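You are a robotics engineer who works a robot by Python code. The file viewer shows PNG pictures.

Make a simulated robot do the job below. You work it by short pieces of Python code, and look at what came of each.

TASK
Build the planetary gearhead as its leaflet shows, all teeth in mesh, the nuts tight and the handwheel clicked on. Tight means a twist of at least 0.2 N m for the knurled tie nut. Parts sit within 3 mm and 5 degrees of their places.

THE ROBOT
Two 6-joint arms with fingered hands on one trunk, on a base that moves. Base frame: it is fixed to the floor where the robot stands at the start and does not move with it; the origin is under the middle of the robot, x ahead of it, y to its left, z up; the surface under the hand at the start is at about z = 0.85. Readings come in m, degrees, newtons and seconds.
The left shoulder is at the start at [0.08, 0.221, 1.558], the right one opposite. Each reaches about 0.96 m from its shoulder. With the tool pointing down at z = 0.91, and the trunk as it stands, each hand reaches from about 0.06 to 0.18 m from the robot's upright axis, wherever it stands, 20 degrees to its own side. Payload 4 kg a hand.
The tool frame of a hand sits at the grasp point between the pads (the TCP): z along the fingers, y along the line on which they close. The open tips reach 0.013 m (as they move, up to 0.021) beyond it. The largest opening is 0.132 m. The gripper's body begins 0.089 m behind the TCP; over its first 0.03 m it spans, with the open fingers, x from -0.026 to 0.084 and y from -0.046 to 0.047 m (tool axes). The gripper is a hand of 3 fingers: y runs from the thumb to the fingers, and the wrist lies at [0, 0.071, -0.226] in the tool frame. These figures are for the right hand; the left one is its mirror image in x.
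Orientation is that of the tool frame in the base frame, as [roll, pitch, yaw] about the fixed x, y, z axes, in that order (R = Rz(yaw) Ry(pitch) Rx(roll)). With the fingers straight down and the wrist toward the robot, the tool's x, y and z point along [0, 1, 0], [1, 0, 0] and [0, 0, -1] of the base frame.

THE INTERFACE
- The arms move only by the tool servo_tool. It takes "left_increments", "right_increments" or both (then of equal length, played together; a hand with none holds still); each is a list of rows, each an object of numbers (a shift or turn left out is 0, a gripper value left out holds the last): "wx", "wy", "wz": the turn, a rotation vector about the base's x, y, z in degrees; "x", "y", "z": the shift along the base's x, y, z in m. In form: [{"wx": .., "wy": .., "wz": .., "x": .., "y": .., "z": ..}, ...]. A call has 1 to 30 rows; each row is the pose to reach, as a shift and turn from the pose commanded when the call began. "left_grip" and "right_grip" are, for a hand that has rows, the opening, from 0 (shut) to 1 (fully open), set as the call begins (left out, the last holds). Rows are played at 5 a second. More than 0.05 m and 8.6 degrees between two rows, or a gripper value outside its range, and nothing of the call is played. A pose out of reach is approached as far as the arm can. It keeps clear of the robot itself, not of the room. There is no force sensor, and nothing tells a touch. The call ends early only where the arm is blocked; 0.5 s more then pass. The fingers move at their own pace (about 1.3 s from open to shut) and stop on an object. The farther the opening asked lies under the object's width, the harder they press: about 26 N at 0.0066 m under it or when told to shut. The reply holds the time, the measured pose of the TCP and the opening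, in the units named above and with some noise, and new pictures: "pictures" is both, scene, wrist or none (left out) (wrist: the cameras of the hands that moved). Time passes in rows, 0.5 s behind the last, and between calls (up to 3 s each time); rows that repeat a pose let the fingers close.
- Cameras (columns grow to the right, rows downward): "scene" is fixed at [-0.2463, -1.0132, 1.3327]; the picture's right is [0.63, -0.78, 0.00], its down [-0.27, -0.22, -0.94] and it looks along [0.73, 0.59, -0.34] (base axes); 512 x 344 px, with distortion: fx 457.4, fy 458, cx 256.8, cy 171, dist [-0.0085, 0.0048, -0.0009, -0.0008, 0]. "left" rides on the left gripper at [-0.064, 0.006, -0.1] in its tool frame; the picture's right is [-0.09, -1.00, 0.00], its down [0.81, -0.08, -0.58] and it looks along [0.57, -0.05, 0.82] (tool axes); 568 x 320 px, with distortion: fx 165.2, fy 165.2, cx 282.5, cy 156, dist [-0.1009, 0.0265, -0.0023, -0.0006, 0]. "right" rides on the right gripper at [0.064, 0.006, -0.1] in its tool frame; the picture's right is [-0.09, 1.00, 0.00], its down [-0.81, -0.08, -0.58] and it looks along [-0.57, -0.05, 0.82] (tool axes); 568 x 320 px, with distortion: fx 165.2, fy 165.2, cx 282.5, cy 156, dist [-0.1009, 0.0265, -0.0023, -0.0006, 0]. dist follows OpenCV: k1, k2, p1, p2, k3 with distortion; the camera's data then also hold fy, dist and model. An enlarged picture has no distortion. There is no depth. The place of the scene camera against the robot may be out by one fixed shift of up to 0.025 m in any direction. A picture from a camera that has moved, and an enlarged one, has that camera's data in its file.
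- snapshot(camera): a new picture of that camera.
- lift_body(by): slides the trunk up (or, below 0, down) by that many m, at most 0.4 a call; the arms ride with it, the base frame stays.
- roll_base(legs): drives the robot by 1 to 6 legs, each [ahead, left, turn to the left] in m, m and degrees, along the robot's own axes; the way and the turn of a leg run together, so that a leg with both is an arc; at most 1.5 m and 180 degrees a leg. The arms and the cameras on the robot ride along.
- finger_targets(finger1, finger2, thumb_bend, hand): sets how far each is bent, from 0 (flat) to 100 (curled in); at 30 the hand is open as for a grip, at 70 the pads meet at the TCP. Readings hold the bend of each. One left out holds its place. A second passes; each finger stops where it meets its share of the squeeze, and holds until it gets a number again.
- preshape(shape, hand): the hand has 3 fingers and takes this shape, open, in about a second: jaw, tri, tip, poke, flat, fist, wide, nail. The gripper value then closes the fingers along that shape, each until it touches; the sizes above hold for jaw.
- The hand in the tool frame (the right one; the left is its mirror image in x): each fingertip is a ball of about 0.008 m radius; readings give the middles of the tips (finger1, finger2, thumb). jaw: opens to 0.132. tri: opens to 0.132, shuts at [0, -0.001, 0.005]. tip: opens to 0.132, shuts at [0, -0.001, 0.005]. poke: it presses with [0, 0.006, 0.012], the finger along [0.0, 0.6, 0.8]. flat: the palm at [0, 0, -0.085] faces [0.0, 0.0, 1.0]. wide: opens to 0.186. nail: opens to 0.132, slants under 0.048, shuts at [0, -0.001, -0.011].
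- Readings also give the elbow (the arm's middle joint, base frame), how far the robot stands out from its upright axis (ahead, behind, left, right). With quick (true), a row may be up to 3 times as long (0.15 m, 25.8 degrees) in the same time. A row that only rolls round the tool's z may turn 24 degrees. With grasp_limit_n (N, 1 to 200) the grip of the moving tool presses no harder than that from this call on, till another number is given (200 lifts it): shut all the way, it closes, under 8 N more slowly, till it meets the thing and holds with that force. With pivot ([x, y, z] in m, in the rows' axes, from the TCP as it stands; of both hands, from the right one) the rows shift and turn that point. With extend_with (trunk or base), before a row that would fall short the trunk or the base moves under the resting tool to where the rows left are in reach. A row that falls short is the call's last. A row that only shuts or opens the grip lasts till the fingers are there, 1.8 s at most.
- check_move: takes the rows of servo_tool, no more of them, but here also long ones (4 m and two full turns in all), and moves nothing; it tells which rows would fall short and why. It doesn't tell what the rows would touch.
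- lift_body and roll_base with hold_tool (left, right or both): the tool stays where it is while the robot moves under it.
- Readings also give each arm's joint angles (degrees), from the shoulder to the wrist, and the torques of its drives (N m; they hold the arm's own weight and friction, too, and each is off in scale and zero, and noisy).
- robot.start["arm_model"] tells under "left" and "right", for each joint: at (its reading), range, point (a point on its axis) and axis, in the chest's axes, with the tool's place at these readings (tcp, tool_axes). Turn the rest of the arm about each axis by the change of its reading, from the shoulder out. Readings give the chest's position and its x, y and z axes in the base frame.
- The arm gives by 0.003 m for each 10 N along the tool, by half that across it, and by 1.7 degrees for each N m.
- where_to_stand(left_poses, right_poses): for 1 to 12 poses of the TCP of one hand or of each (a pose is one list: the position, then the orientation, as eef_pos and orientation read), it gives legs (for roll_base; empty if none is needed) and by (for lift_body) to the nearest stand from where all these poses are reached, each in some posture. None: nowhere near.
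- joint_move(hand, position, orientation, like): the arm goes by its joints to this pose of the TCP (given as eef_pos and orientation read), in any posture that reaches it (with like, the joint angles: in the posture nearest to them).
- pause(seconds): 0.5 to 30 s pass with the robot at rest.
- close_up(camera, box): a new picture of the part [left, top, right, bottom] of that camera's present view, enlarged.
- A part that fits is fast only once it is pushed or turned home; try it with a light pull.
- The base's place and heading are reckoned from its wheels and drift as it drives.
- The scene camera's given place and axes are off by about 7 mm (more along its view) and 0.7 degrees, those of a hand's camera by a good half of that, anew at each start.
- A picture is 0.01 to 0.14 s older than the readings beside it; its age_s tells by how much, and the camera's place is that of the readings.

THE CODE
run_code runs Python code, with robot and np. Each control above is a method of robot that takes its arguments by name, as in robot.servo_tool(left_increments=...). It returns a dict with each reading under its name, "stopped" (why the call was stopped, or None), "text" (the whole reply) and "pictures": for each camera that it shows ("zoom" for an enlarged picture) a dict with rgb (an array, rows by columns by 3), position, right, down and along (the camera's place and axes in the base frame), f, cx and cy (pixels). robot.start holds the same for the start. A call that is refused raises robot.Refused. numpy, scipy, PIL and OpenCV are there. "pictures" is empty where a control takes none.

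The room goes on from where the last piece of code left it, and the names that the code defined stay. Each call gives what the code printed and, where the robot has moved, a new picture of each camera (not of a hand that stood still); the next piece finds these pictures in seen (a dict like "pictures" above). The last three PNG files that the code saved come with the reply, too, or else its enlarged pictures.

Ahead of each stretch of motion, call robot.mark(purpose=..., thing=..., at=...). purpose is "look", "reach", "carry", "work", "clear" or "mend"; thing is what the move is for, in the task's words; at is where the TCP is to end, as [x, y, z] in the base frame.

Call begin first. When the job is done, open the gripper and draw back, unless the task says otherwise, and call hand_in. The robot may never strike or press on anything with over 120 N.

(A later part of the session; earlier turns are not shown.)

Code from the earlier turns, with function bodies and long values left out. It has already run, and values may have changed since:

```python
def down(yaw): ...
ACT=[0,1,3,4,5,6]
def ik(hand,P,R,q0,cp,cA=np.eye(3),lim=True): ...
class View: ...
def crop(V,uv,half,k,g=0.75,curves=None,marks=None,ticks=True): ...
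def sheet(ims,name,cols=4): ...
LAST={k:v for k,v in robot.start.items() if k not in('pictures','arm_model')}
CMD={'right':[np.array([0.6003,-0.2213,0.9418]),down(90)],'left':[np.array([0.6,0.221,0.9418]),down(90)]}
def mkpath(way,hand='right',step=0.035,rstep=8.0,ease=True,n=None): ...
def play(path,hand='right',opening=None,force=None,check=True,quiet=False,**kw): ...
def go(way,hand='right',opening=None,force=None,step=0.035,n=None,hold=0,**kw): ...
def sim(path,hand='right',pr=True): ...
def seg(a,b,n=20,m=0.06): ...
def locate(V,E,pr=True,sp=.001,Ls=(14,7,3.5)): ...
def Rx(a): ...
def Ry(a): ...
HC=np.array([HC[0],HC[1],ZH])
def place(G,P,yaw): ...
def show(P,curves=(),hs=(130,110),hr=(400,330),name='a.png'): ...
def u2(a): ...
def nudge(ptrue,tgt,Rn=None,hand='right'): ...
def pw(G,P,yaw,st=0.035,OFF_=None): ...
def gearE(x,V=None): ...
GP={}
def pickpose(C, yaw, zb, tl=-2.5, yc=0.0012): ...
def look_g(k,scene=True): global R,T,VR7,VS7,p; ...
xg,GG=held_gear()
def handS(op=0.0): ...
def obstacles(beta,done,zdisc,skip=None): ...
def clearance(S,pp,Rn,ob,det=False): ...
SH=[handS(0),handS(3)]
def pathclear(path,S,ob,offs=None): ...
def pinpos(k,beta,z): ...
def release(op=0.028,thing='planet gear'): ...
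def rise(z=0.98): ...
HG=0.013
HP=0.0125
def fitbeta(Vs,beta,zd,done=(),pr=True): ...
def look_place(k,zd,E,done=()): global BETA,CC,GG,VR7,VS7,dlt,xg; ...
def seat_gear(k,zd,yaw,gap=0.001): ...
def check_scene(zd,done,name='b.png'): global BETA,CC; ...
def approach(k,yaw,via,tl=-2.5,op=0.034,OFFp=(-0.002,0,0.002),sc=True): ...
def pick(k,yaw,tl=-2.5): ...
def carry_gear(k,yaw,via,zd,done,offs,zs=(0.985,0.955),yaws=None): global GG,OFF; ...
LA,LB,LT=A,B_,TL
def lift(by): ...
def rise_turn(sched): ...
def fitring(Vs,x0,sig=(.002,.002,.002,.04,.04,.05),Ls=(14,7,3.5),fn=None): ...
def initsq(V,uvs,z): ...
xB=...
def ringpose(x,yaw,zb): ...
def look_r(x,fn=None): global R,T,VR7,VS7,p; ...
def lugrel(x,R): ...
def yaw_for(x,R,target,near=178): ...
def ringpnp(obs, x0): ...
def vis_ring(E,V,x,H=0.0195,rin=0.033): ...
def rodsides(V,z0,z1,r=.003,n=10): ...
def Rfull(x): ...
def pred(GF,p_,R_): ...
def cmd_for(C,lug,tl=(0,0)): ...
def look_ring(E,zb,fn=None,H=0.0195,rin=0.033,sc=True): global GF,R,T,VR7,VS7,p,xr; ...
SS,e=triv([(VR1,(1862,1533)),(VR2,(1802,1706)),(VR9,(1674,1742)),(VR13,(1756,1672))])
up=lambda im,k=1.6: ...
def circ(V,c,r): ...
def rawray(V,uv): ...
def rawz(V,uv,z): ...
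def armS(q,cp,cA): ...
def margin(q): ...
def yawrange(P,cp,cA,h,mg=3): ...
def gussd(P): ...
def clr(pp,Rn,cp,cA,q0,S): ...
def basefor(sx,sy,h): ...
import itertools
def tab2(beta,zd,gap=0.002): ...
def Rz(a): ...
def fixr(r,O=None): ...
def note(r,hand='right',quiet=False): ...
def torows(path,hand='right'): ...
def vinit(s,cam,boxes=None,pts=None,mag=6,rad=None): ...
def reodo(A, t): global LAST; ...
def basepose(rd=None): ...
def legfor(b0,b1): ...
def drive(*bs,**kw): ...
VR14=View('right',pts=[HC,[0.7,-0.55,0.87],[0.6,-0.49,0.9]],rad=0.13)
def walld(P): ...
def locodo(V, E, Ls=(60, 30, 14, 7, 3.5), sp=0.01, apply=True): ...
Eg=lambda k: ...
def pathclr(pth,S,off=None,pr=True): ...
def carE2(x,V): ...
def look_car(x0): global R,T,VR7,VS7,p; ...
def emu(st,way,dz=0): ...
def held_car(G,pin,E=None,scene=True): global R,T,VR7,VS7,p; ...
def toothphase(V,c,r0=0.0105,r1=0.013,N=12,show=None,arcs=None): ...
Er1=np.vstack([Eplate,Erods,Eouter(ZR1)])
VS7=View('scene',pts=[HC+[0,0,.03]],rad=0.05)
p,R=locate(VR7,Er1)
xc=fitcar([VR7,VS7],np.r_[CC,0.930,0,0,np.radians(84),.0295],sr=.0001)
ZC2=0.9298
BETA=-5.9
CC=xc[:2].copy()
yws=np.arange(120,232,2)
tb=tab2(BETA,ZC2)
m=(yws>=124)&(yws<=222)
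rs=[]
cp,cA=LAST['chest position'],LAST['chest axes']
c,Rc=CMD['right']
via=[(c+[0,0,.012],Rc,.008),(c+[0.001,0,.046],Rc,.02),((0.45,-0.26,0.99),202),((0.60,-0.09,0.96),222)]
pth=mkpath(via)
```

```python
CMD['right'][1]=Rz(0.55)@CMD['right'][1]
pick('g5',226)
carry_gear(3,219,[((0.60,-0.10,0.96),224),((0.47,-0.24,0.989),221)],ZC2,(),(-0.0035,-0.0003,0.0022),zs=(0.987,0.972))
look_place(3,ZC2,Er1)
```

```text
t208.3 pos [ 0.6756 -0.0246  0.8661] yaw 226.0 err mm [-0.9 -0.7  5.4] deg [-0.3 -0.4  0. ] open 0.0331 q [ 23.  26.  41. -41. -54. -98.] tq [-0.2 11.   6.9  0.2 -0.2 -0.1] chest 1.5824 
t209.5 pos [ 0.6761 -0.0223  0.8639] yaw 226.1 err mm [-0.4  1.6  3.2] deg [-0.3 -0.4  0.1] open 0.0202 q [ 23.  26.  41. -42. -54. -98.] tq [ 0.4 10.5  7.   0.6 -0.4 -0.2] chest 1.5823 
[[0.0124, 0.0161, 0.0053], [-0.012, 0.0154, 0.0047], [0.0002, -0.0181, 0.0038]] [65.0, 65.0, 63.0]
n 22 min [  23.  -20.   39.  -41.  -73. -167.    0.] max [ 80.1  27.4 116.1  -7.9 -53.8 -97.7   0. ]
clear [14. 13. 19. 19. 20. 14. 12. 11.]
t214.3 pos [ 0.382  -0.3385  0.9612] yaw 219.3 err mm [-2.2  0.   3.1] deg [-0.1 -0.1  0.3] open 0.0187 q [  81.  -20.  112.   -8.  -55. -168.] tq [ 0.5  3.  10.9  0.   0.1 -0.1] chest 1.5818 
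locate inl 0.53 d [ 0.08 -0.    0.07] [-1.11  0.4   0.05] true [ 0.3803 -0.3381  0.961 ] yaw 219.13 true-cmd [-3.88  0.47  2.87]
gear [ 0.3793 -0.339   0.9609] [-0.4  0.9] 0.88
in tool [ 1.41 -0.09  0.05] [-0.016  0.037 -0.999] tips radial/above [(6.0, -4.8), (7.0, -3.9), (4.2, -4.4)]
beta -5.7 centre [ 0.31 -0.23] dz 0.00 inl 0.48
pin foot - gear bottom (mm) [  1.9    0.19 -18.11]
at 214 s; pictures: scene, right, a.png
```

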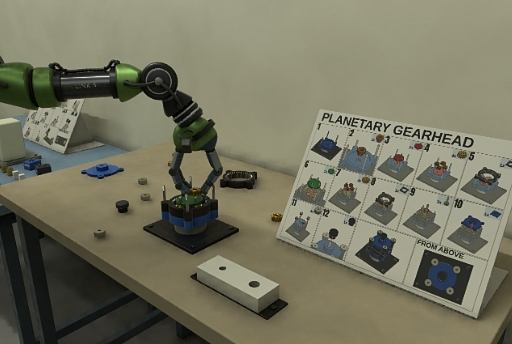

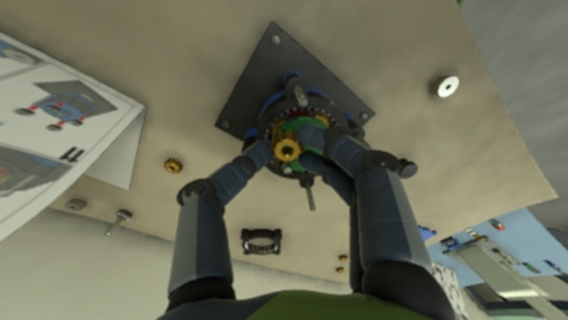

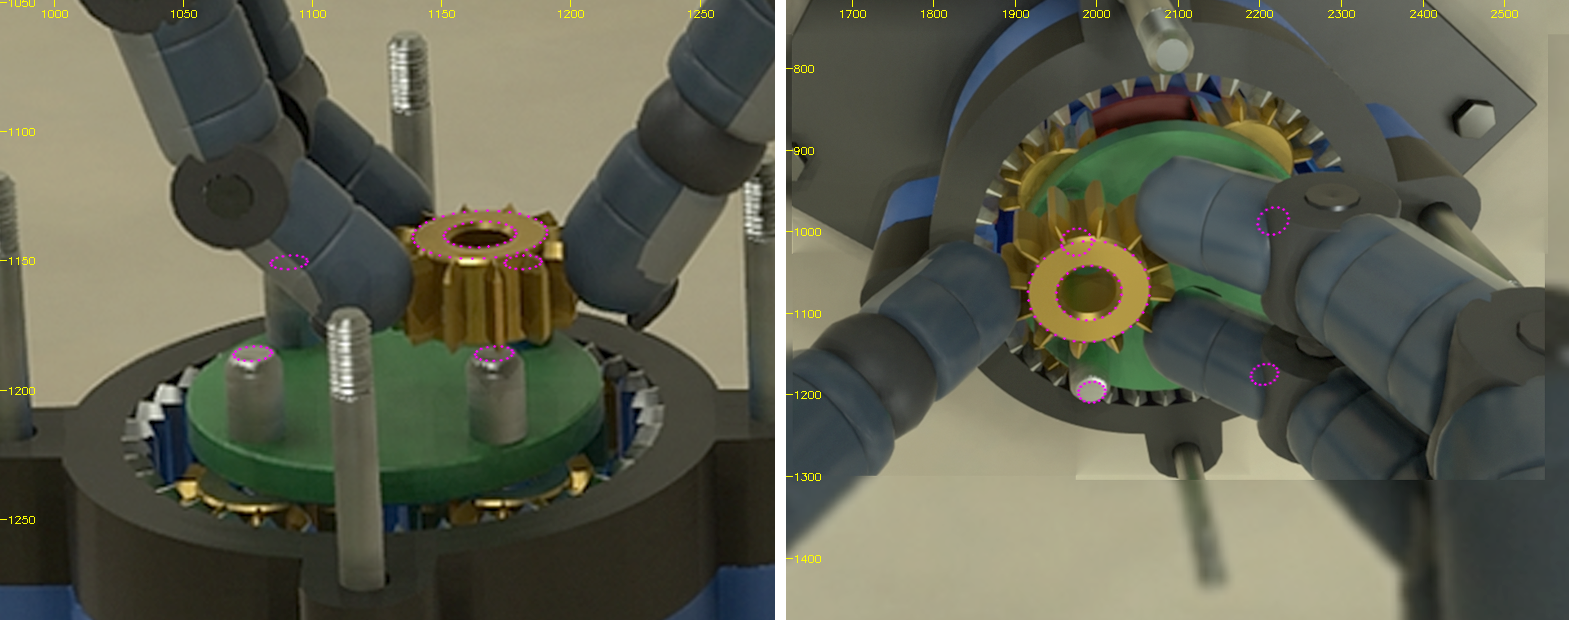

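```python
seat_gear(3,ZC2,219,gap=0.002)
release(0.027)
check_scene(ZC2,[3],'a.png')
```

```text
t216.1 pos [ 0.3833 -0.3377  0.9459] yaw 219.0 err mm [-2.6  0.7  3.9] deg [-0.2 -0.2  0.2] open 0.0187 q [  82.  -20.  109.   -6.  -52. -168.] tq [ 0.2  3.   9.9 -0.   0.  -0.2] chest 1.5818 
beta -6.7 centre [ 0.12 -0.1 ] dz 0.48 inl 0.56
at 217 s; pictures: scene, right, a.png
```

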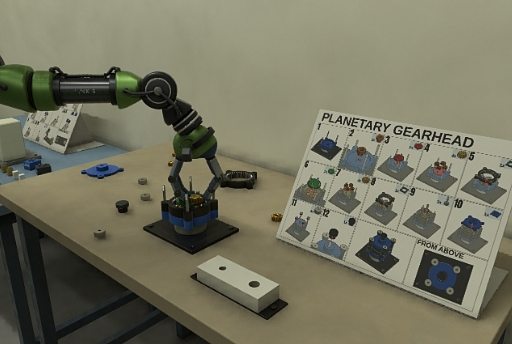

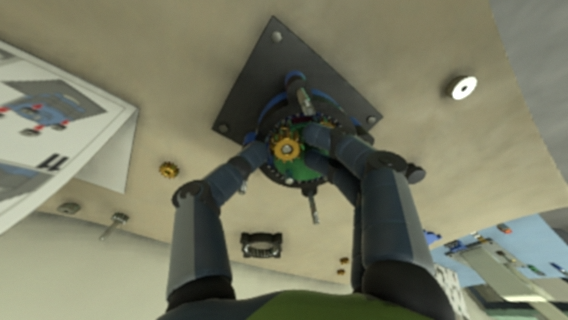

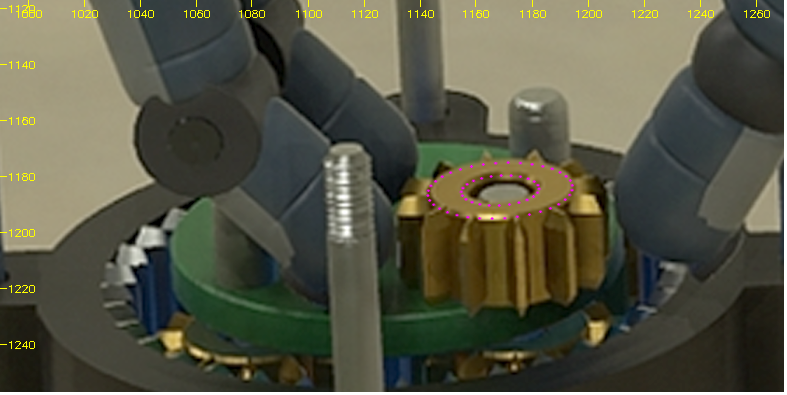

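```python
def pick(k,yaw,tl=-2.5,ry=0,zb=0.8603):
    pp,Rn=pickpose(GP[k],yaw,zb,tl,yc=0.0006)
    if ry: R2=Rn@Ry(ry);pp=pp+(Rn-R2)@np.array([0,.0006,.0036]);Rn=R2
    w=nudge(p,pp,Rn)
    go([(w[0]+[0,0,0.009],Rn),(w[0],Rn,0.004)],step=0.006)
    go([(CMD['right'][0],None)],opening=0.0,force=8,n=1)
    print(LAST['right_fingertips'],LAST['right_bend'])
    assert 0.016<LAST['right_opening']<0.024
rise(0.984)
approach('g3',242,[((0.46,-0.24,0.988),222),((0.60,-0.02,0.96),236)],OFFp=(-0.003,-0.001,0.002))
```

```text
n 20 min [  14.  -20.   43.  -38.  -72. -162.    0.] max [  75.3   27.1  116.1  -10.4  -52.7 -106.8    0. ]
t222.8 pos [0.6606 0.0688 0.8828] yaw 242.1 err mm [-2.   1.   1.3] deg [-0.2 -0.1  0.1] open 0.0342 q [  14.   25.   46.  -38.  -54. -107.] tq [-0.3 13.3  8.2 -0.4 -0.2 -0.1] chest 1.5823 
inl 0.93 d [-0.2  0.9  0.8] true [0.6594 0.0681 0.882 ] true-cmd [-3.2  0.3  0.4] gear in tool [ 1.1 -0.1 17.9] tips over table [26.5 26.4 26.6]
at 223 s; pictures: scene, right, a.png
```

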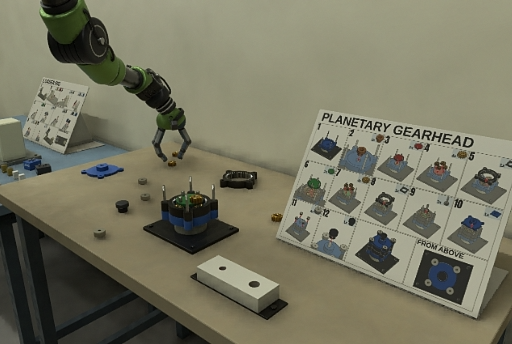

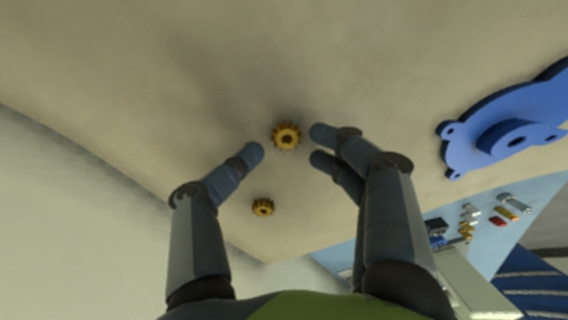

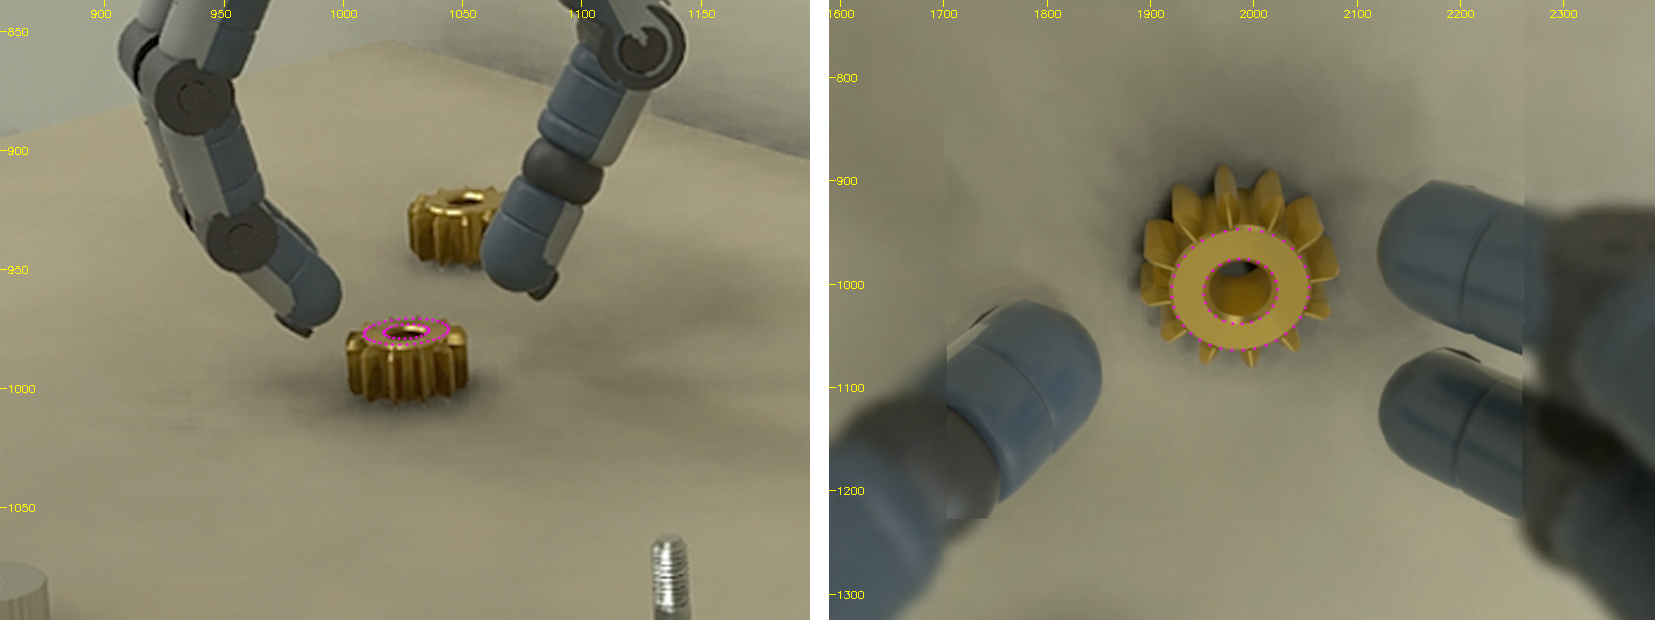

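```python
pick('g3',242,zb=0.8598)
carry_gear(0,221.5,[((0.60,-0.02,0.96),236),((0.47,-0.24,0.989),224)],ZC2,(3,),(-0.0042,0.0002,0.0026),zs=(0.987,0.972))
look_place(0,ZC2,Er1,(3,))
```

```text
t224.0 pos [0.661  0.0671 0.8661] yaw 242.1 err mm [-1.1  0.3  3.2] deg [-0.2 -0.1  0.1] open 0.0342 q [  14.   27.   40.  -40.  -50. -104.] tq [ 1.1 13.   8.2 -0.4 -0.2 -0.2] chest 1.5823 
t225.6 pos [0.6605 0.0669 0.8657] yaw 242.1 err mm [-1.7  0.1  2.8] deg [-0.2 -0.1  0.1] open 0.0202 q [  14.   27.   39.  -40.  -50. -104.] tq [ 0.9 12.9  8.6 -0.2 -0.4 -0.2] chest 1.5823 
[[0.0119, 0.014, 0.0058], [-0.0123, 0.0183, 0.0055], [-0.0004, -0.0189, 0.0024]] [66.0, 64.0, 63.0]
n 22 min [  14.  -18.   37.  -41.  -72. -162.    0.] max [  73.4   28.6  115.1  -10.7  -49.4 -103.3    0. ]
clear [34. 14. 13. 13. 18. 10.  6.  6.]
t230.3 pos [ 0.4081 -0.3181  0.9597] yaw 221.9 err mm [-3.2 -0.1  2. ] deg [-0.1 -0.2  0.4] open 0.0194 q [  74.  -19.  111.  -10.  -56. -163.] tq [ 0.5  3.5 10.1 -0.1  0.1 -0.3] chest 1.5822 
locate inl 0.55 d [ 0.07  0.21 -0.05] [-1.18  0.14  0.74] true [ 0.4068 -0.3179  0.9605] yaw 221.72 true-cmd [-4.39  0.1   2.79]
gear [ 0.4086 -0.3165  0.9603] [-0.8  0.5] 0.88
in tool [-2.27 -0.15  0.13] [-0.015  0.047 -0.999] tips radial/above [(6.1, -4.4), (7.5, -4.3), (4.5, -4.9)]
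beta -6.3 centre [-0.06 -0.51] dz 0.74 inl 0.78
pin foot - gear bottom (mm) [ -1.65  -1.33 -17.54]
at 230 s; pictures: scene, right, a.png
```

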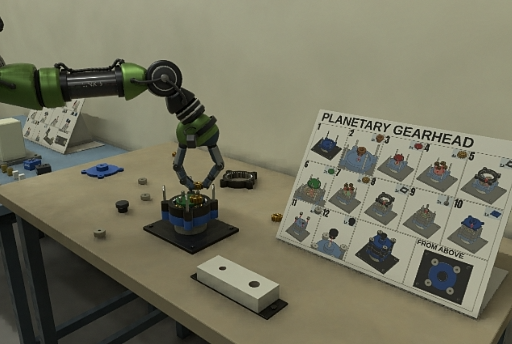

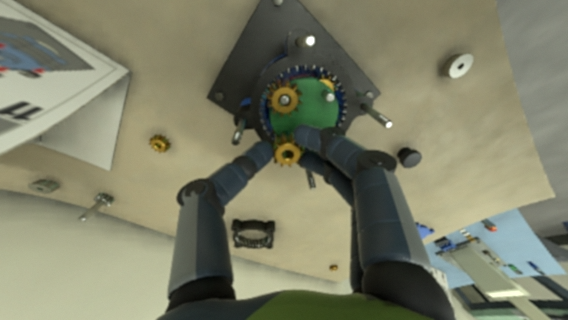

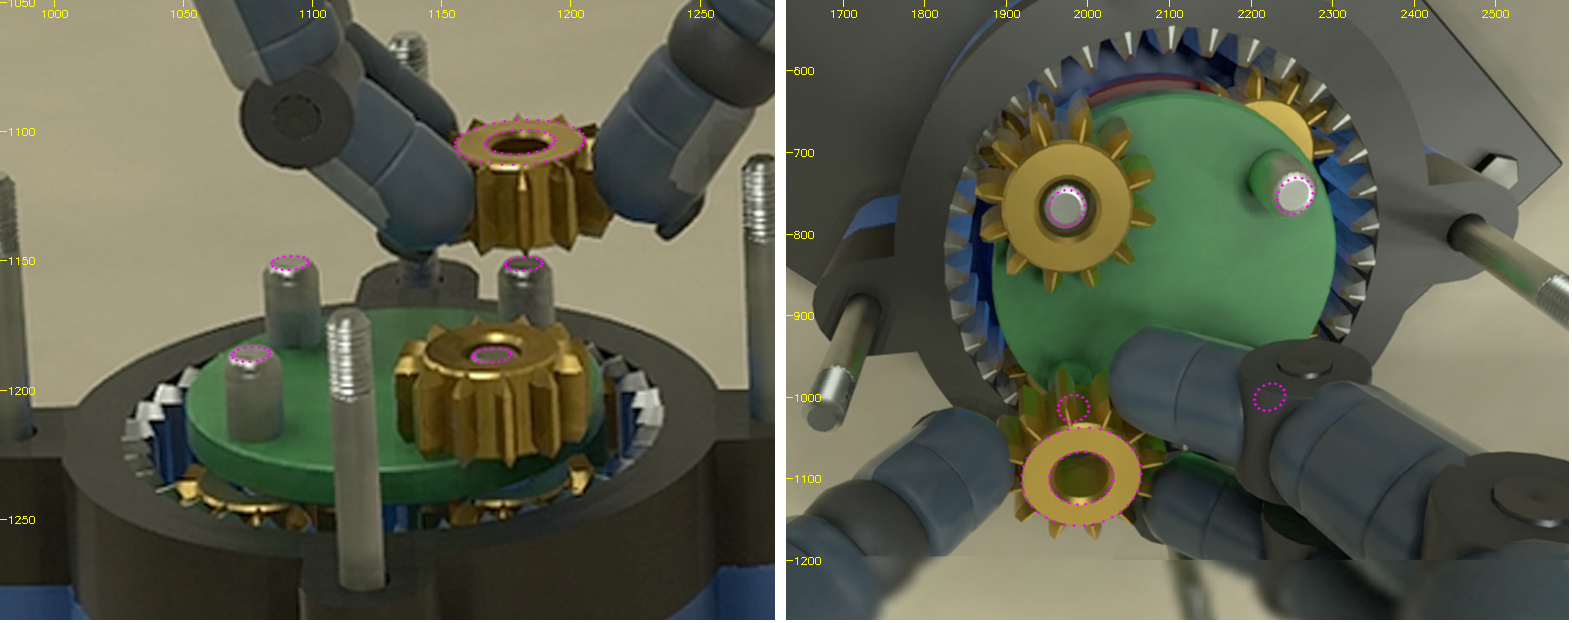

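```python
def bestyaw(k,zd,done,ys,gap):
    ob=obstacles(BETA,done,zd,skip=k);C=np.r_[CC+.024*u2(BETA+90*k),zd+HG+gap];cs=[min(clearance(S_,*place(GG,C,y),ob) for S_ in SH[:2]) for y in ys];print([(y,round(float(c),1)) for y,c in zip(ys,cs)]);return ys[int(np.argmax(cs))]
yb=bestyaw(0,ZC2,(3,),list(range(217,228)),0.0025)
seat_gear(0,ZC2,min(yb,225),gap=0.0025)
release(0.027)
check_scene(ZC2,[3,0],'a.png')
```

```text
[(217, -3.4), (218, -2.8), (219, -2.2), (220, -1.6), (221, -1.0), (222, -0.4), (223, 0.2), (224, 0.8), (225, 0.5), (226, 0.2), (227, -0.1)]
t232.1 pos [ 0.4071 -0.3193  0.9453] yaw 223.7 err mm [-2.5  0.2  2.7] deg [-0.5 -0.2 -0. ] open 0.0189 q [  76.  -19.  108.   -7.  -52. -167.] tq [ 0.9  3.7 10.2  0.1  0.1 -0.2] chest 1.5822 
beta -6.6 centre [ 0.32 -0.25] dz 0.49 inl 0.70
at 233 s; pictures: scene, right, a.png
```

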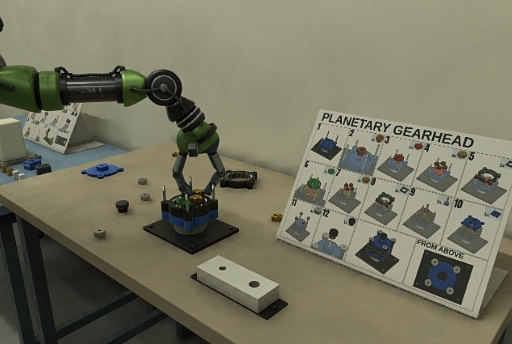

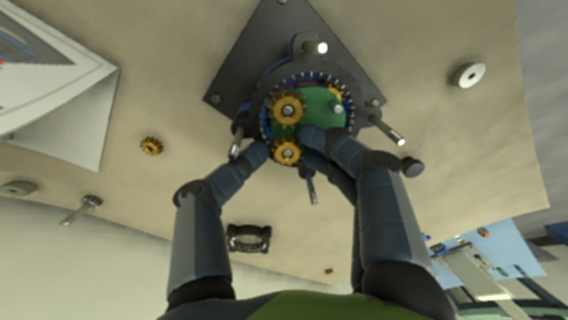

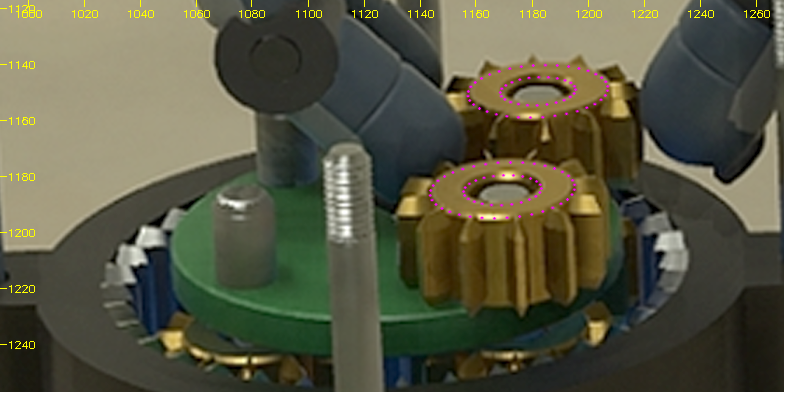

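```python
VS8=View('scene',boxes=[[265,100,335,250]])
Ee=lambda x:seg(LA+[x[0],x[1],0],LT+[x[2],x[3],0],40)
sheet([crop(VS8,(1790,1050),(250,420),.9,curves=[Ee([0,0,0,0])[:,:3]]),crop(VR14,(1700,1450),(250,420),.9,curves=[Ee([0,0,0,0])[:,:3]])],'a.png')
for y in (124,130,136):
  for tl,ry in ((-2.5,0),(-2.5,3),(-2.5,-3),(0,3),(-1.5,4)):
    Rn=down(y)@Rx(tl)@Ry(ry);pp=np.r_[GP['g6'][:2],0.86]-Rn@np.array([0,.0006,.0036]);q,e,cl,cw=clr(pp,Rn,cp,cA,[70,20,0,60,-35,-60,-100],handS(7))
    q2,e2,cl2,cw=clr(pp+[0,0,.02],Rn,cp,cA,q,handS(7));print(y,tl,ry,round(cl*1e3),round(cl2*1e3),q[ACT].round(0),round(e,2))
```

```text
124 -2.5 0 7 12 [ 71.  38.  19. -34. -78. -51.] 0.0
124 -2.5 3 4 5 [ 72.  42.  12. -34. -76. -51.] 0.48
124 -2.5 -3 14 16 [ 71.  32.  30. -35. -80. -51.] 0.0
124 0 3 9 6 [ 71.  42.  12. -35. -77. -50.] 0.84
124 -1.5 4 5 3 [ 72.  42.  12. -34. -76. -52.] 0.82
130 -2.5 0 6 9 [ 71.  34.  27. -36. -78. -57.] 0.0
130 -2.5 3 1 3 [ 71.  41.  12. -36. -73. -55.] 0.2
130 -2.5 -3 10 11 [ 70.  30.  34. -37. -79. -57.] 0.0
130 0 3 5 5 [ 70.  41.  12. -38. -75. -54.] 0.51
130 -1.5 4 2 2 [ 71.  42.  12. -36. -74. -56.] 0.53
136 -2.5 0 4 4 [ 71.  31.  31. -38. -76. -63.] 0.0
136 -2.5 3 -2 2 [ 71.  38.  19. -38. -74. -62.] 0.0
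136 -2.5 -3 6 6 [ 70.  28.  38. -38. -77. -62.] 0.0
136 0 3 2 3 [ 70.  41.  12. -40. -72. -58.] 0.17
136 -1.5 4 -1 1 [ 71.  41.  12. -39. -72. -59.] 0.22
at 233 s; pictures: a.png
```

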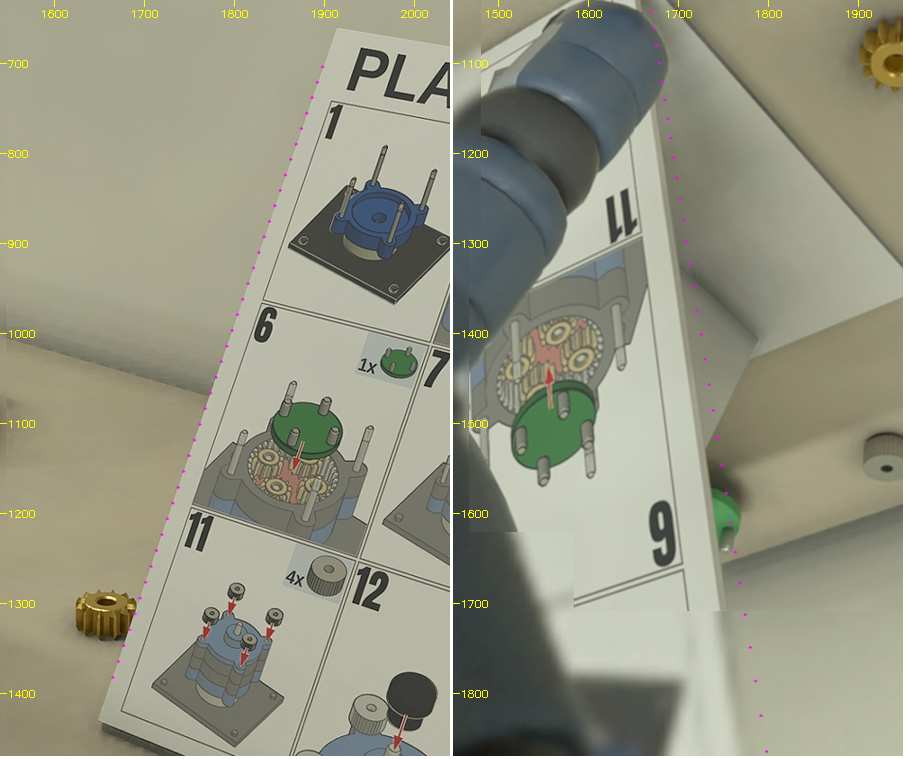

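```python
rise(0.984)
OFF=np.array([-0.003,-0.001,0.0015]);Rn=down(126)@Rx(-2.5)@Ry(-3);pp=np.r_[GP['g6'][:2],0.880]-Rn@np.array([0,.0006,.0036])-OFF
W=[((0.47,-0.335,0.985),185),((0.525,-0.385,0.95),142),(pp+[-0.004,0.012,0.03],Rn,.025),(pp+[0,0.001,0.01],Rn,.014),(pp,Rn,.006)]
pth=mkpath(W);o=pathclr(pth,handS(7));assert o[:,4].min()>9
robot.mark(purpose='reach',thing='planet gear',at=[float(GP['g6'][0]),float(GP['g6'][1]),0.865])
play(pth,opening=0.034)
look_g('g6');VS7.addpts([[0.55,-0.47,0.98]],0.08)
show(GP['g6']+[0,0,.005],[gearE(np.r_[GP['g6'],0,0])],hs=(300,330),hr=(600,450))
```

```text
[[ 417 -320  984  219  156  367   73  -17  114  -12  -61 -159    0]
 [ 430 -322  985  211  148  356   70  -15  112  -19  -64 -147    0]
 [ 443 -325  985  203  140  345   68  -13  110  -25  -68 -137    0]
 [ 455 -329  985  195  133  335   66  -10  108  -30  -72 -128    0]
 [ 467 -334  985  187  127  326   64   -7  105  -34  -77 -120    0]
 [ 477 -339  984  180  121  315   63   -4  101  -37  -81 -112    0]
 [ 488 -346  980  172  113  295   63   -1   97  -39  -86 -105    0]
 [ 498 -355  974  164  103  276   64    2   92  -40  -89  -99    0]
 [ 508 -365  966  156   93  257   64    6   87  -40  -92  -92    0]
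 [ 517 -376  957  148   81  238   65   10   80  -40  -95  -85    0]
 [ 528 -388  947  140   68  221   66   14   74  -39  -96  -78    0]
 [ 540 -405  931  133   49  208   68   18   65  -37  -95  -70    0]
 [ 549 -420  913  126   34  200   69   22   56  -35  -93  -62    0]
 [ 553 -429  900  126   23  197   70   25   50  -35  -89  -60    0]
 [ 554 -432  890  126   17  196   70   26   45  -35  -87  -58    0]
 [ 554 -433  884  126   15  196   70   27   43  -35  -86  -57    0]
 [ 554 -433  882  126   14  196   70   28   42  -35  -85  -57    0]]
t238.8 pos [ 0.5516 -0.4339  0.8854] yaw 125.9 err mm [-2.1 -0.7  3.3] deg [-0.2  0.1  0. ] open 0.0341 q [ 71.  26.  44. -35. -86. -58.] tq [ 0.4 11.7  8.9 -0.2 -0.8 -0.2] chest 1.5821 
inl 0.95 d [-0.6 -1.2  0.2] true [ 0.551  -0.4343  0.8843] true-cmd [-2.7 -1.2  2.2] gear in tool [ 1.2 -0.1 20.2] tips over table [29.  28.6 28. ]
at 239 s; pictures: scene, right, a.png
```

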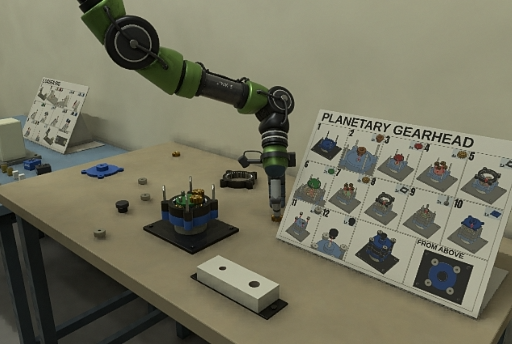

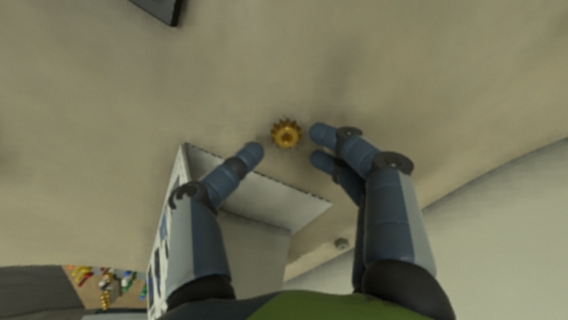

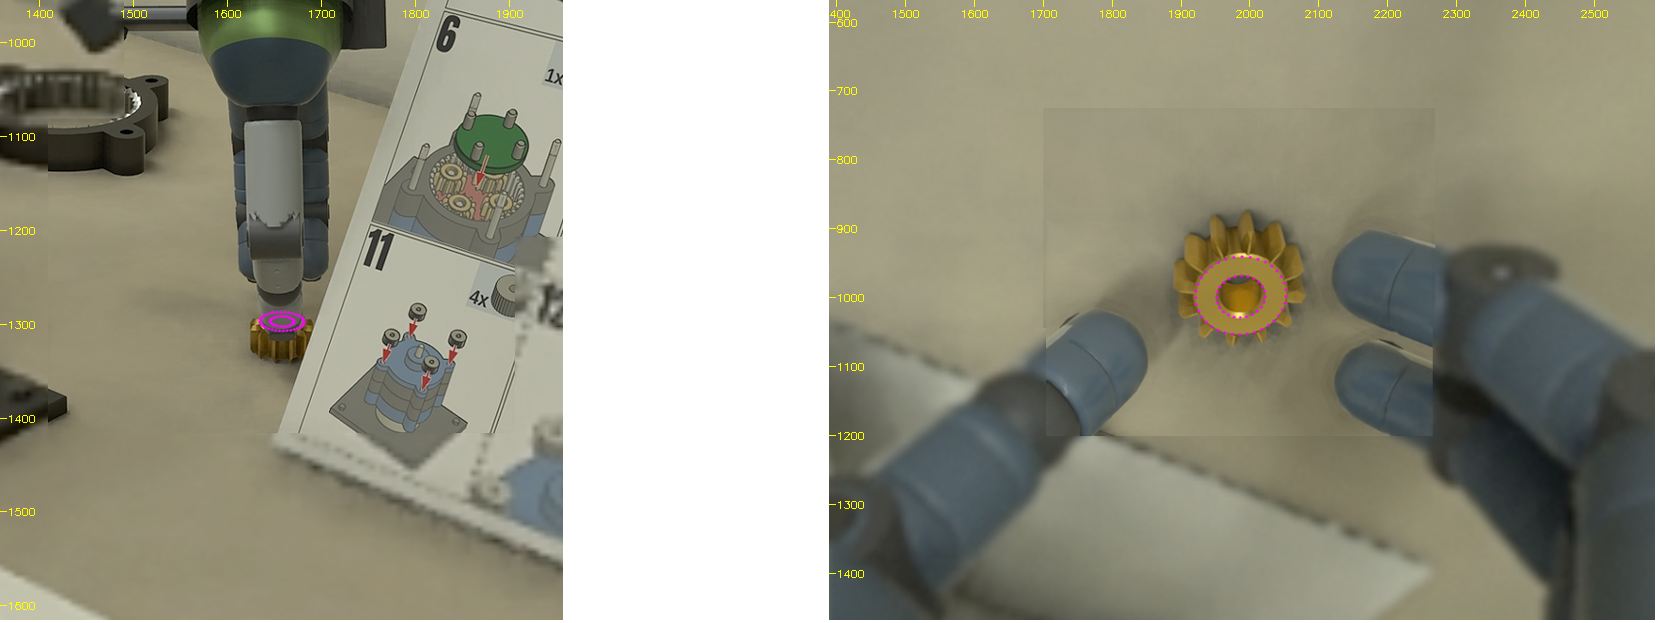

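```python
def carry_gear(k,yaw,via,zd,done,offs,zs=(0.985,0.955),yaws=None,ax=(0,0.044,-0.999)):
    global GG,OFF
    GG=(np.array([0,0.0002,0.0]),np.array(ax));OFF=np.array(offs);c,Rc=CMD['right'];Pk=pinpos(k,BETA,0);ys=yaws or [yaw]*len(zs)
    W=[(c+[0,0,0.008],Rc,.005),(c+[0,0.002,0.03],Rc,.015)]+[pw(GG,P,y) for P,y in via]+[pw(GG,Pk+[0,0,z],y,s) for z,y,s in zip(zs,ys,(.025,.015,.015))]+[pw(GG,Pk+[0,0,zd+HP+HG+.005],yaw,.007)]
    pth=mkpath(W);Q=sim(pth);m=pathclear(pth,SH[0],obstacles(BETA,done,zd));print('clear',m[-8:].round(0));assert m.min()>2
    robot.mark(purpose='carry',thing='planet gear',at=[float(Pk[0]),float(Pk[1]),zd+HG])
    play(pth)
pick('g6',126,ry=-3,zb=0.8603)
ax=(Rx(-2.5)@Ry(-3)).T@[0,0,-1.];print(ax)
carry_gear(2,129.5,[((0.525,-0.395,0.945),134),((0.45,-0.335,0.988),140)],ZC2,(3,0),(-0.003,-0.0003,0.0026),zs=(0.987,0.972),yaws=(134,131),ax=ax)
look_place(2,ZC2,Er1,(3,0))
```

```text
t240.3 pos [ 0.5508 -0.4325  0.8654] yaw 125.9 err mm [-2.6  0.5  3.8] deg [-0.3  0.2  0. ] open 0.0342 q [ 71.  30.  35. -36. -81. -54.] tq [ 0.2 12.3  6.9 -0.1 -0.5 -0.2] chest 1.5827 
t241.8 pos [ 0.5512 -0.4327  0.8649] yaw 125.9 err mm [-2.2  0.3  3.3] deg [-0.3  0.2  0. ] open 0.0195 q [ 71.  30.  35. -36. -81. -54.] tq [ 1.5 11.9  7.   0.1 -0.6 -0.2] chest 1.5827 
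[[0.012, 0.0159, 0.0044], [-0.0122, 0.0165, 0.005], [-0.0001, -0.0188, 0.0034]] [65.0, 65.0, 63.0]
[-0.0523  0.0436 -0.9977]
n 16 min [  65.  -16.   34.  -38. -105.  -80.    0.] max [ 70.2  30.4 112.5 -35.1 -81.  -53.7   0. ]
clear [15. 13. 23. 22. 18. 14. 12. 11.]
t245.9 pos [ 0.3591 -0.3096  0.9605] yaw 129.7 err mm [-3.   2.2  2.8] deg [-0.2  0.1  0.3] open 0.0192 q [  69.  -15.  108.  -37. -103.  -72.] tq [ 0.5  3.7 10.  -0.4 -0.4 -0.2] chest 1.5817 
locate inl 0.46 d [-0.06 -0.01 -0.08] [-1.77 -0.53 -0.76] true [ 0.3585 -0.3117  0.9601] yaw 129.42 true-cmd [-3.55  0.21  2.38]
gear [ 0.3587 -0.3121  0.96  ] [1.2 0.1] 0.69
in tool [-0.44 -0.1   0.04] [-0.072  0.025 -0.997] tips radial/above [(6.5, -4.8), (6.9, -3.7), (4.5, -4.1)]
beta -7.8 centre [ 0.42 -0.44] dz 0.61 inl 0.55
pin foot - gear bottom (mm) [  1.    -0.18 -17.25]
at 246 s; pictures: scene, right, a.png
```

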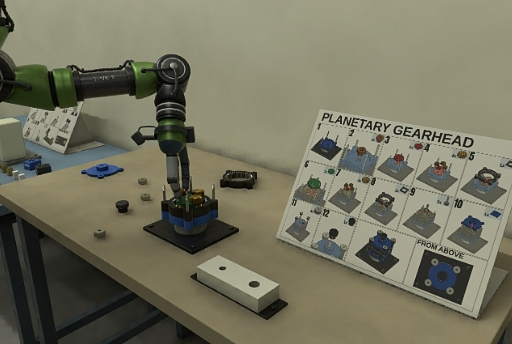

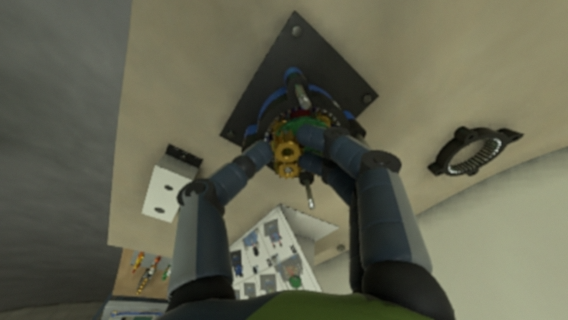

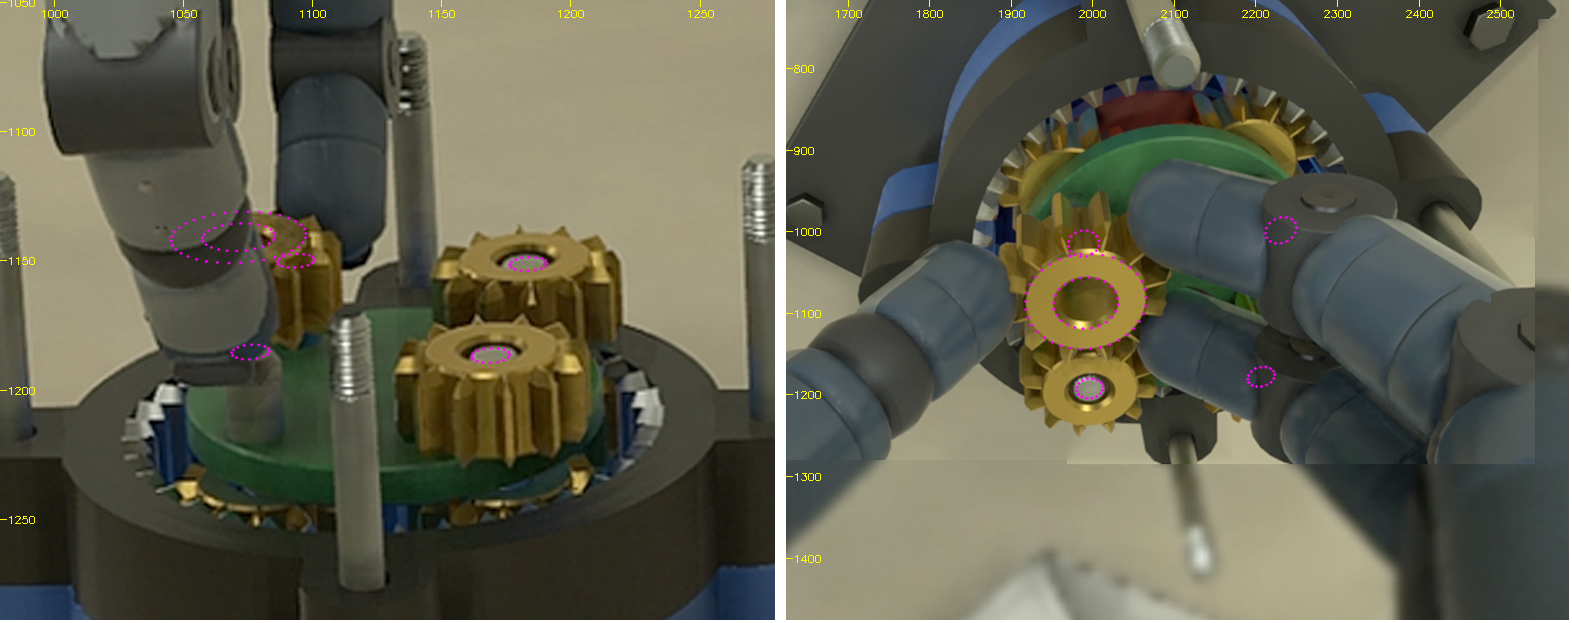

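```python
BETA=-6.8;CC=HC[:2]+[0.0003,-0.00035];a_=(GG[1]+ax)/2;GG=(GG[0],a_/np.linalg.norm(a_))
yb=bestyaw(2,ZC2,(3,0),list(range(124,135)),0.002)
seat_gear(2,ZC2,yb,gap=0.002)
release(0.027)
VR7=View('right',pts=[HC+[0,0,.03]],rad=0.085);VS7=View('scene',pts=[HC+[0,0,.035]],rad=0.055);p,R=locate(VR7,Er1);BETA,CC=fitbeta([VR7,VS7],BETA,ZC2,[3,0,2])
show(HC+[0,0,.035],[gearE(np.r_[CC+.024*u2(BETA+90*k),ZC2+HG,0,0]) for k in (3,0,2)],hs=(150,120),hr=(480,380))
```

```text
[(124, 1.7), (125, 2.1), (126, 2.6), (127, 3.0), (128, 3.5), (129, 3.7), (130, 3.3), (131, 2.9), (132, 2.5), (133, 2.1), (134, 1.7)]
t247.9 pos [ 0.3613 -0.3125  0.9452] yaw 129.0 err mm [-1.5 -0.3  2.8] deg [-0.2 -0.   0.1] open 0.0186 q [  69.  -15.  105.  -36. -101.  -70.] tq [-0.2  3.7  9.4 -0.2 -0.3 -0.2] chest 1.5817 
locate inl 0.54 d [-0.13  0.08 -0.1 ] [-1.37  0.01  0.58] true [ 0.3606 -0.3126  0.9448] yaw 128.84 true-cmd [-2.27 -0.45  2.32]
beta -6.2 centre [ 0.89 -0.6 ] dz 0.63 inl 0.61
at 249 s; pictures: scene, right, a.png
```

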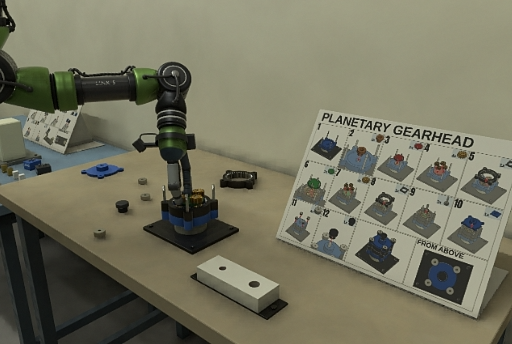

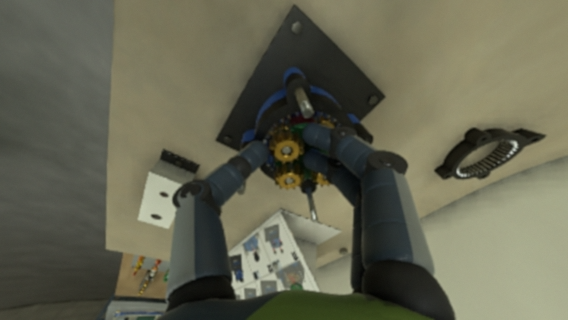

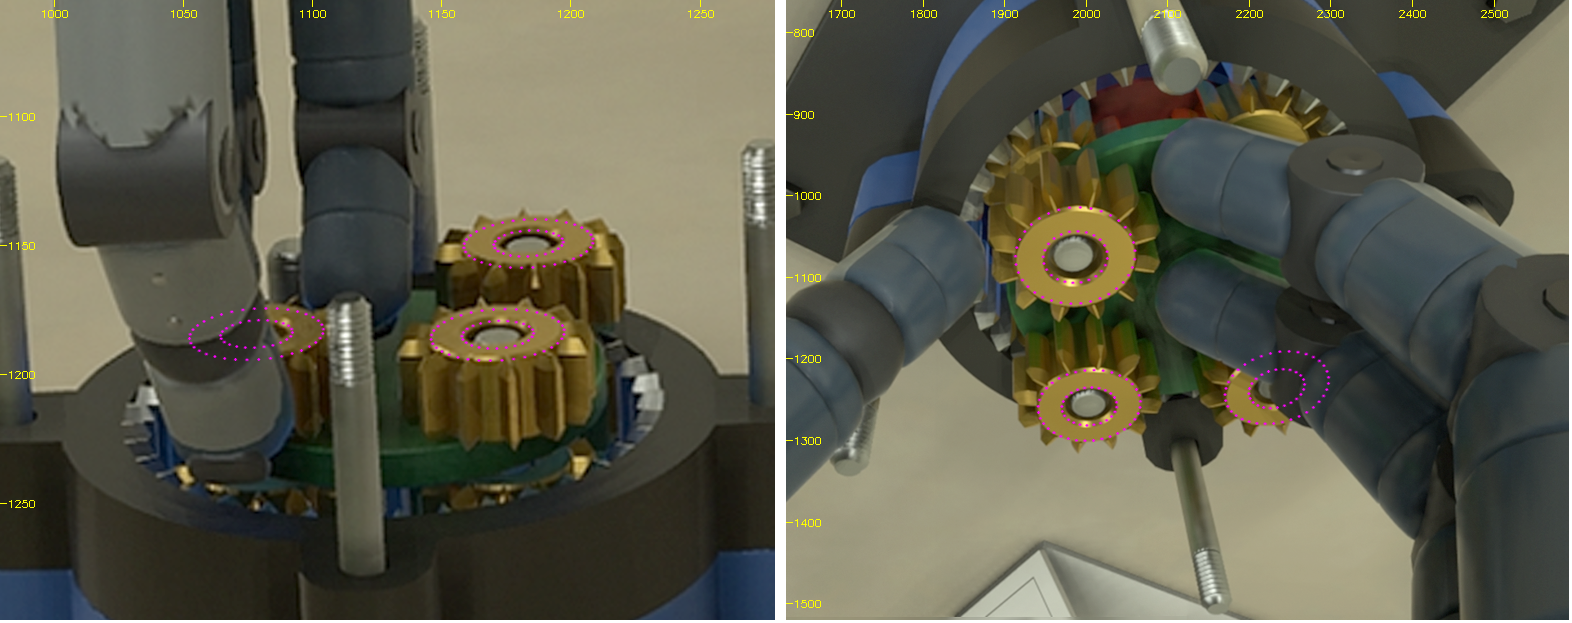

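```python
def emu2(way,dz):
    c,Rc=CMD['right'];rows=[(c+[0,0,0.05],Rc),(np.array([0.45,-0.25,1.03]),down(180))]+[(np.array(P_)-[0,0,dz],down(y)) for P_,y in way]
    t=robot.check_move(right_increments=torows(rows))['text'];return 'ok' if 'fall short' not in t else t[28:120]
cp,cA=np.array(LAST['chest position']),LAST['chest axes'];print(basepose())
for dz in (-0.09,-0.11,-0.13):
    print(dz)
    for nm,P_,y in [('g4',np.r_[GP['g4'][:2],.8635],258),('k1',[.386,-.291,.99],174),('ring',[.383,-.315,0.997],178),('ringB',np.r_[xB[:2],.866],210),('sun',np.r_[SS[:2],.892],212),('sunplace',[.383,-.315,1.0],200),('cover',[.475,.18,.865],235)]:
        shd=cp+np.array(cA).T@[0.0744,-0.2208,0];az=np.degrees(np.arctan2(*(np.array(P_)-shd)[1::-1]))
        q,e,cl,cw=clr(np.array(P_),down(y),cp+[0,0,dz],cA,[40-az,20,0,60,-30,-60,-120],handS(7));print('  ',nm,q[ACT].round(0),round(e,2),round(cl*1e3),round(cw*1e3),emu2([(P_,y)],dz))
```

```text
[-0.0552 -0.0142 40.2097]
-0.09
   g4 [  12.   41.   31.  -36.  -45. -120.] 0.0 491 50 ok
   k1 [  60.  -17.  129.  -39.  -98. -115.] 0.0 214 396 ok
   ring [  66.  -16.  129.  -36.  -94. -123.] 0.0 201 402 ok
   ringB [  41.   19.   68.  -37.  -68. -112.] 0.0 247 108 ok
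   sun [  69.   53.   12.  -36.  -31. -125.] 1.57 40 38  row 3 (row 3: the arm is stretched; short by 0.016 m and 1.0 degrees; the last pose is in r
   sunplace [  70.  -19.  133.  -25.  -82. -143.] 0.0 191 404 ok
   cover [-12.  10.  80. -40. -88. -92.] 0.0 504 318 ok
-0.11
   g4 [  12.   38.   40.  -33.  -50. -124.] 0.0 482 50 ok
   k1 [  60.  -16.  131.  -40. -101. -117.] 0.0 214 396 ok
   ring [  66.  -15.  132.  -36.  -97. -125.] 0.0 201 401 ok
   ringB [  41.   18.   72.  -36.  -71. -115.] 0.0 247 108 ok
   sun [  69.   55.   12.  -34.  -34. -128.] 0.79 45 38  row 3 (row 3: the arm is stretched; short by 0.005 m and 0.0 degrees; the last pose is in r
   sunplace [  70.  -18.  135.  -25.  -85. -144.] 0.0 191 404 ok
   cover [-12.   9.  84. -40. -91. -94.] 0.0 497 318 ok
-0.13
   g4 [  12.   36.   46.  -31.  -54. -128.] 0.0 475 50 ok
   k1 [  60.  -14.  134.  -40. -104. -120.] 0.0 214 395 ok
   ring [  66.  -13.  134.  -37. -100. -127.] 0.0 201 401 ok
   ringB [  41.   18.   75.  -35.  -74. -117.] 0.0 247 108 ok
   sun [  69.   57.   12.  -32.  -37. -130.] 0.06 48 32 ok
   sunplace [  70.  -17.  138.  -25.  -89. -146.] 0.0 191 404 ok
   cover [-12.   9.  87. -40. -94. -96.] 0.0 492 318 ok
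at 249 s; pictures: scene
```

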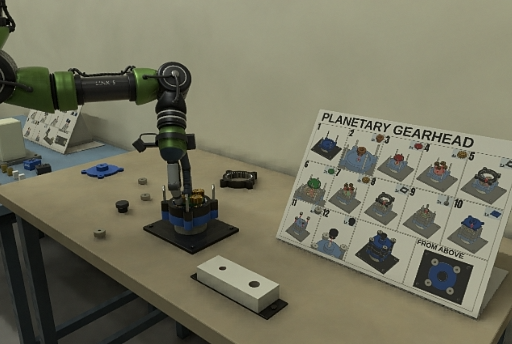

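```python
rise(0.984)
OFF=np.array([-0.003,0.0,0.001]);pp,Rn=pickpose(GP['g4'],254,0.8805);pp=pp-OFF+[0,0,0.09]
W=[((0.42,-0.25,0.99),152),((0.58,-0.04,0.985),212),(pp+[-0.012,-0.014,0.001],250),(pp,Rn,.012)]
pth=mkpath(W);sim(pth)
robot.mark(purpose='reach',thing='planet gear',at=[float(GP['g4'][0]),float(GP['g4'][1]),0.865])
play(pth,opening=0.034);lift(-0.09)
look_g('g4');show(GP['g4']+[0,0,.005],[gearE(np.r_[GP['g4'],0,0])],hs=(170,130),hr=(400,300))
```

```text
n 20 min [  12.  -14.   33.  -41. -108. -121.    0.] max [ 64.4  41.9 111.8 -32.7 -51.2 -75.4   0. ]
t254.9 pos [0.7371 0.1334 0.9747] yaw 253.9 err mm [-0.7  1.3  1.7] deg [-0.  -0.4 -0.1] open 0.0343 q [  12.   39.   39.  -32.  -53. -122.] tq [ 0.6 15.   8.6 -0.3 -0.1 -0.2] chest 1.5821 
t256.8 pos [0.736  0.134  0.8862] yaw 254.1 err mm [-1.8  1.9  3.2] deg [-0.1 -0.4  0.1] open 0.0343 q [  12.   39.   39.  -32.  -53. -122.] tq [ 1.2 15.6  9.1 -0.4 -0.1 -0.2] chest 1.492 
lifted -0.09
inl 0.92 d [-0.5 -1.   0.1] true [0.7344 0.1322 0.8847] true-cmd [-3.4  0.1  1.6] gear in tool [-0.1  0.2 20.4] tips over table [29.5 29.1 28.3]
at 257 s; pictures: scene, right, left, a.png
```

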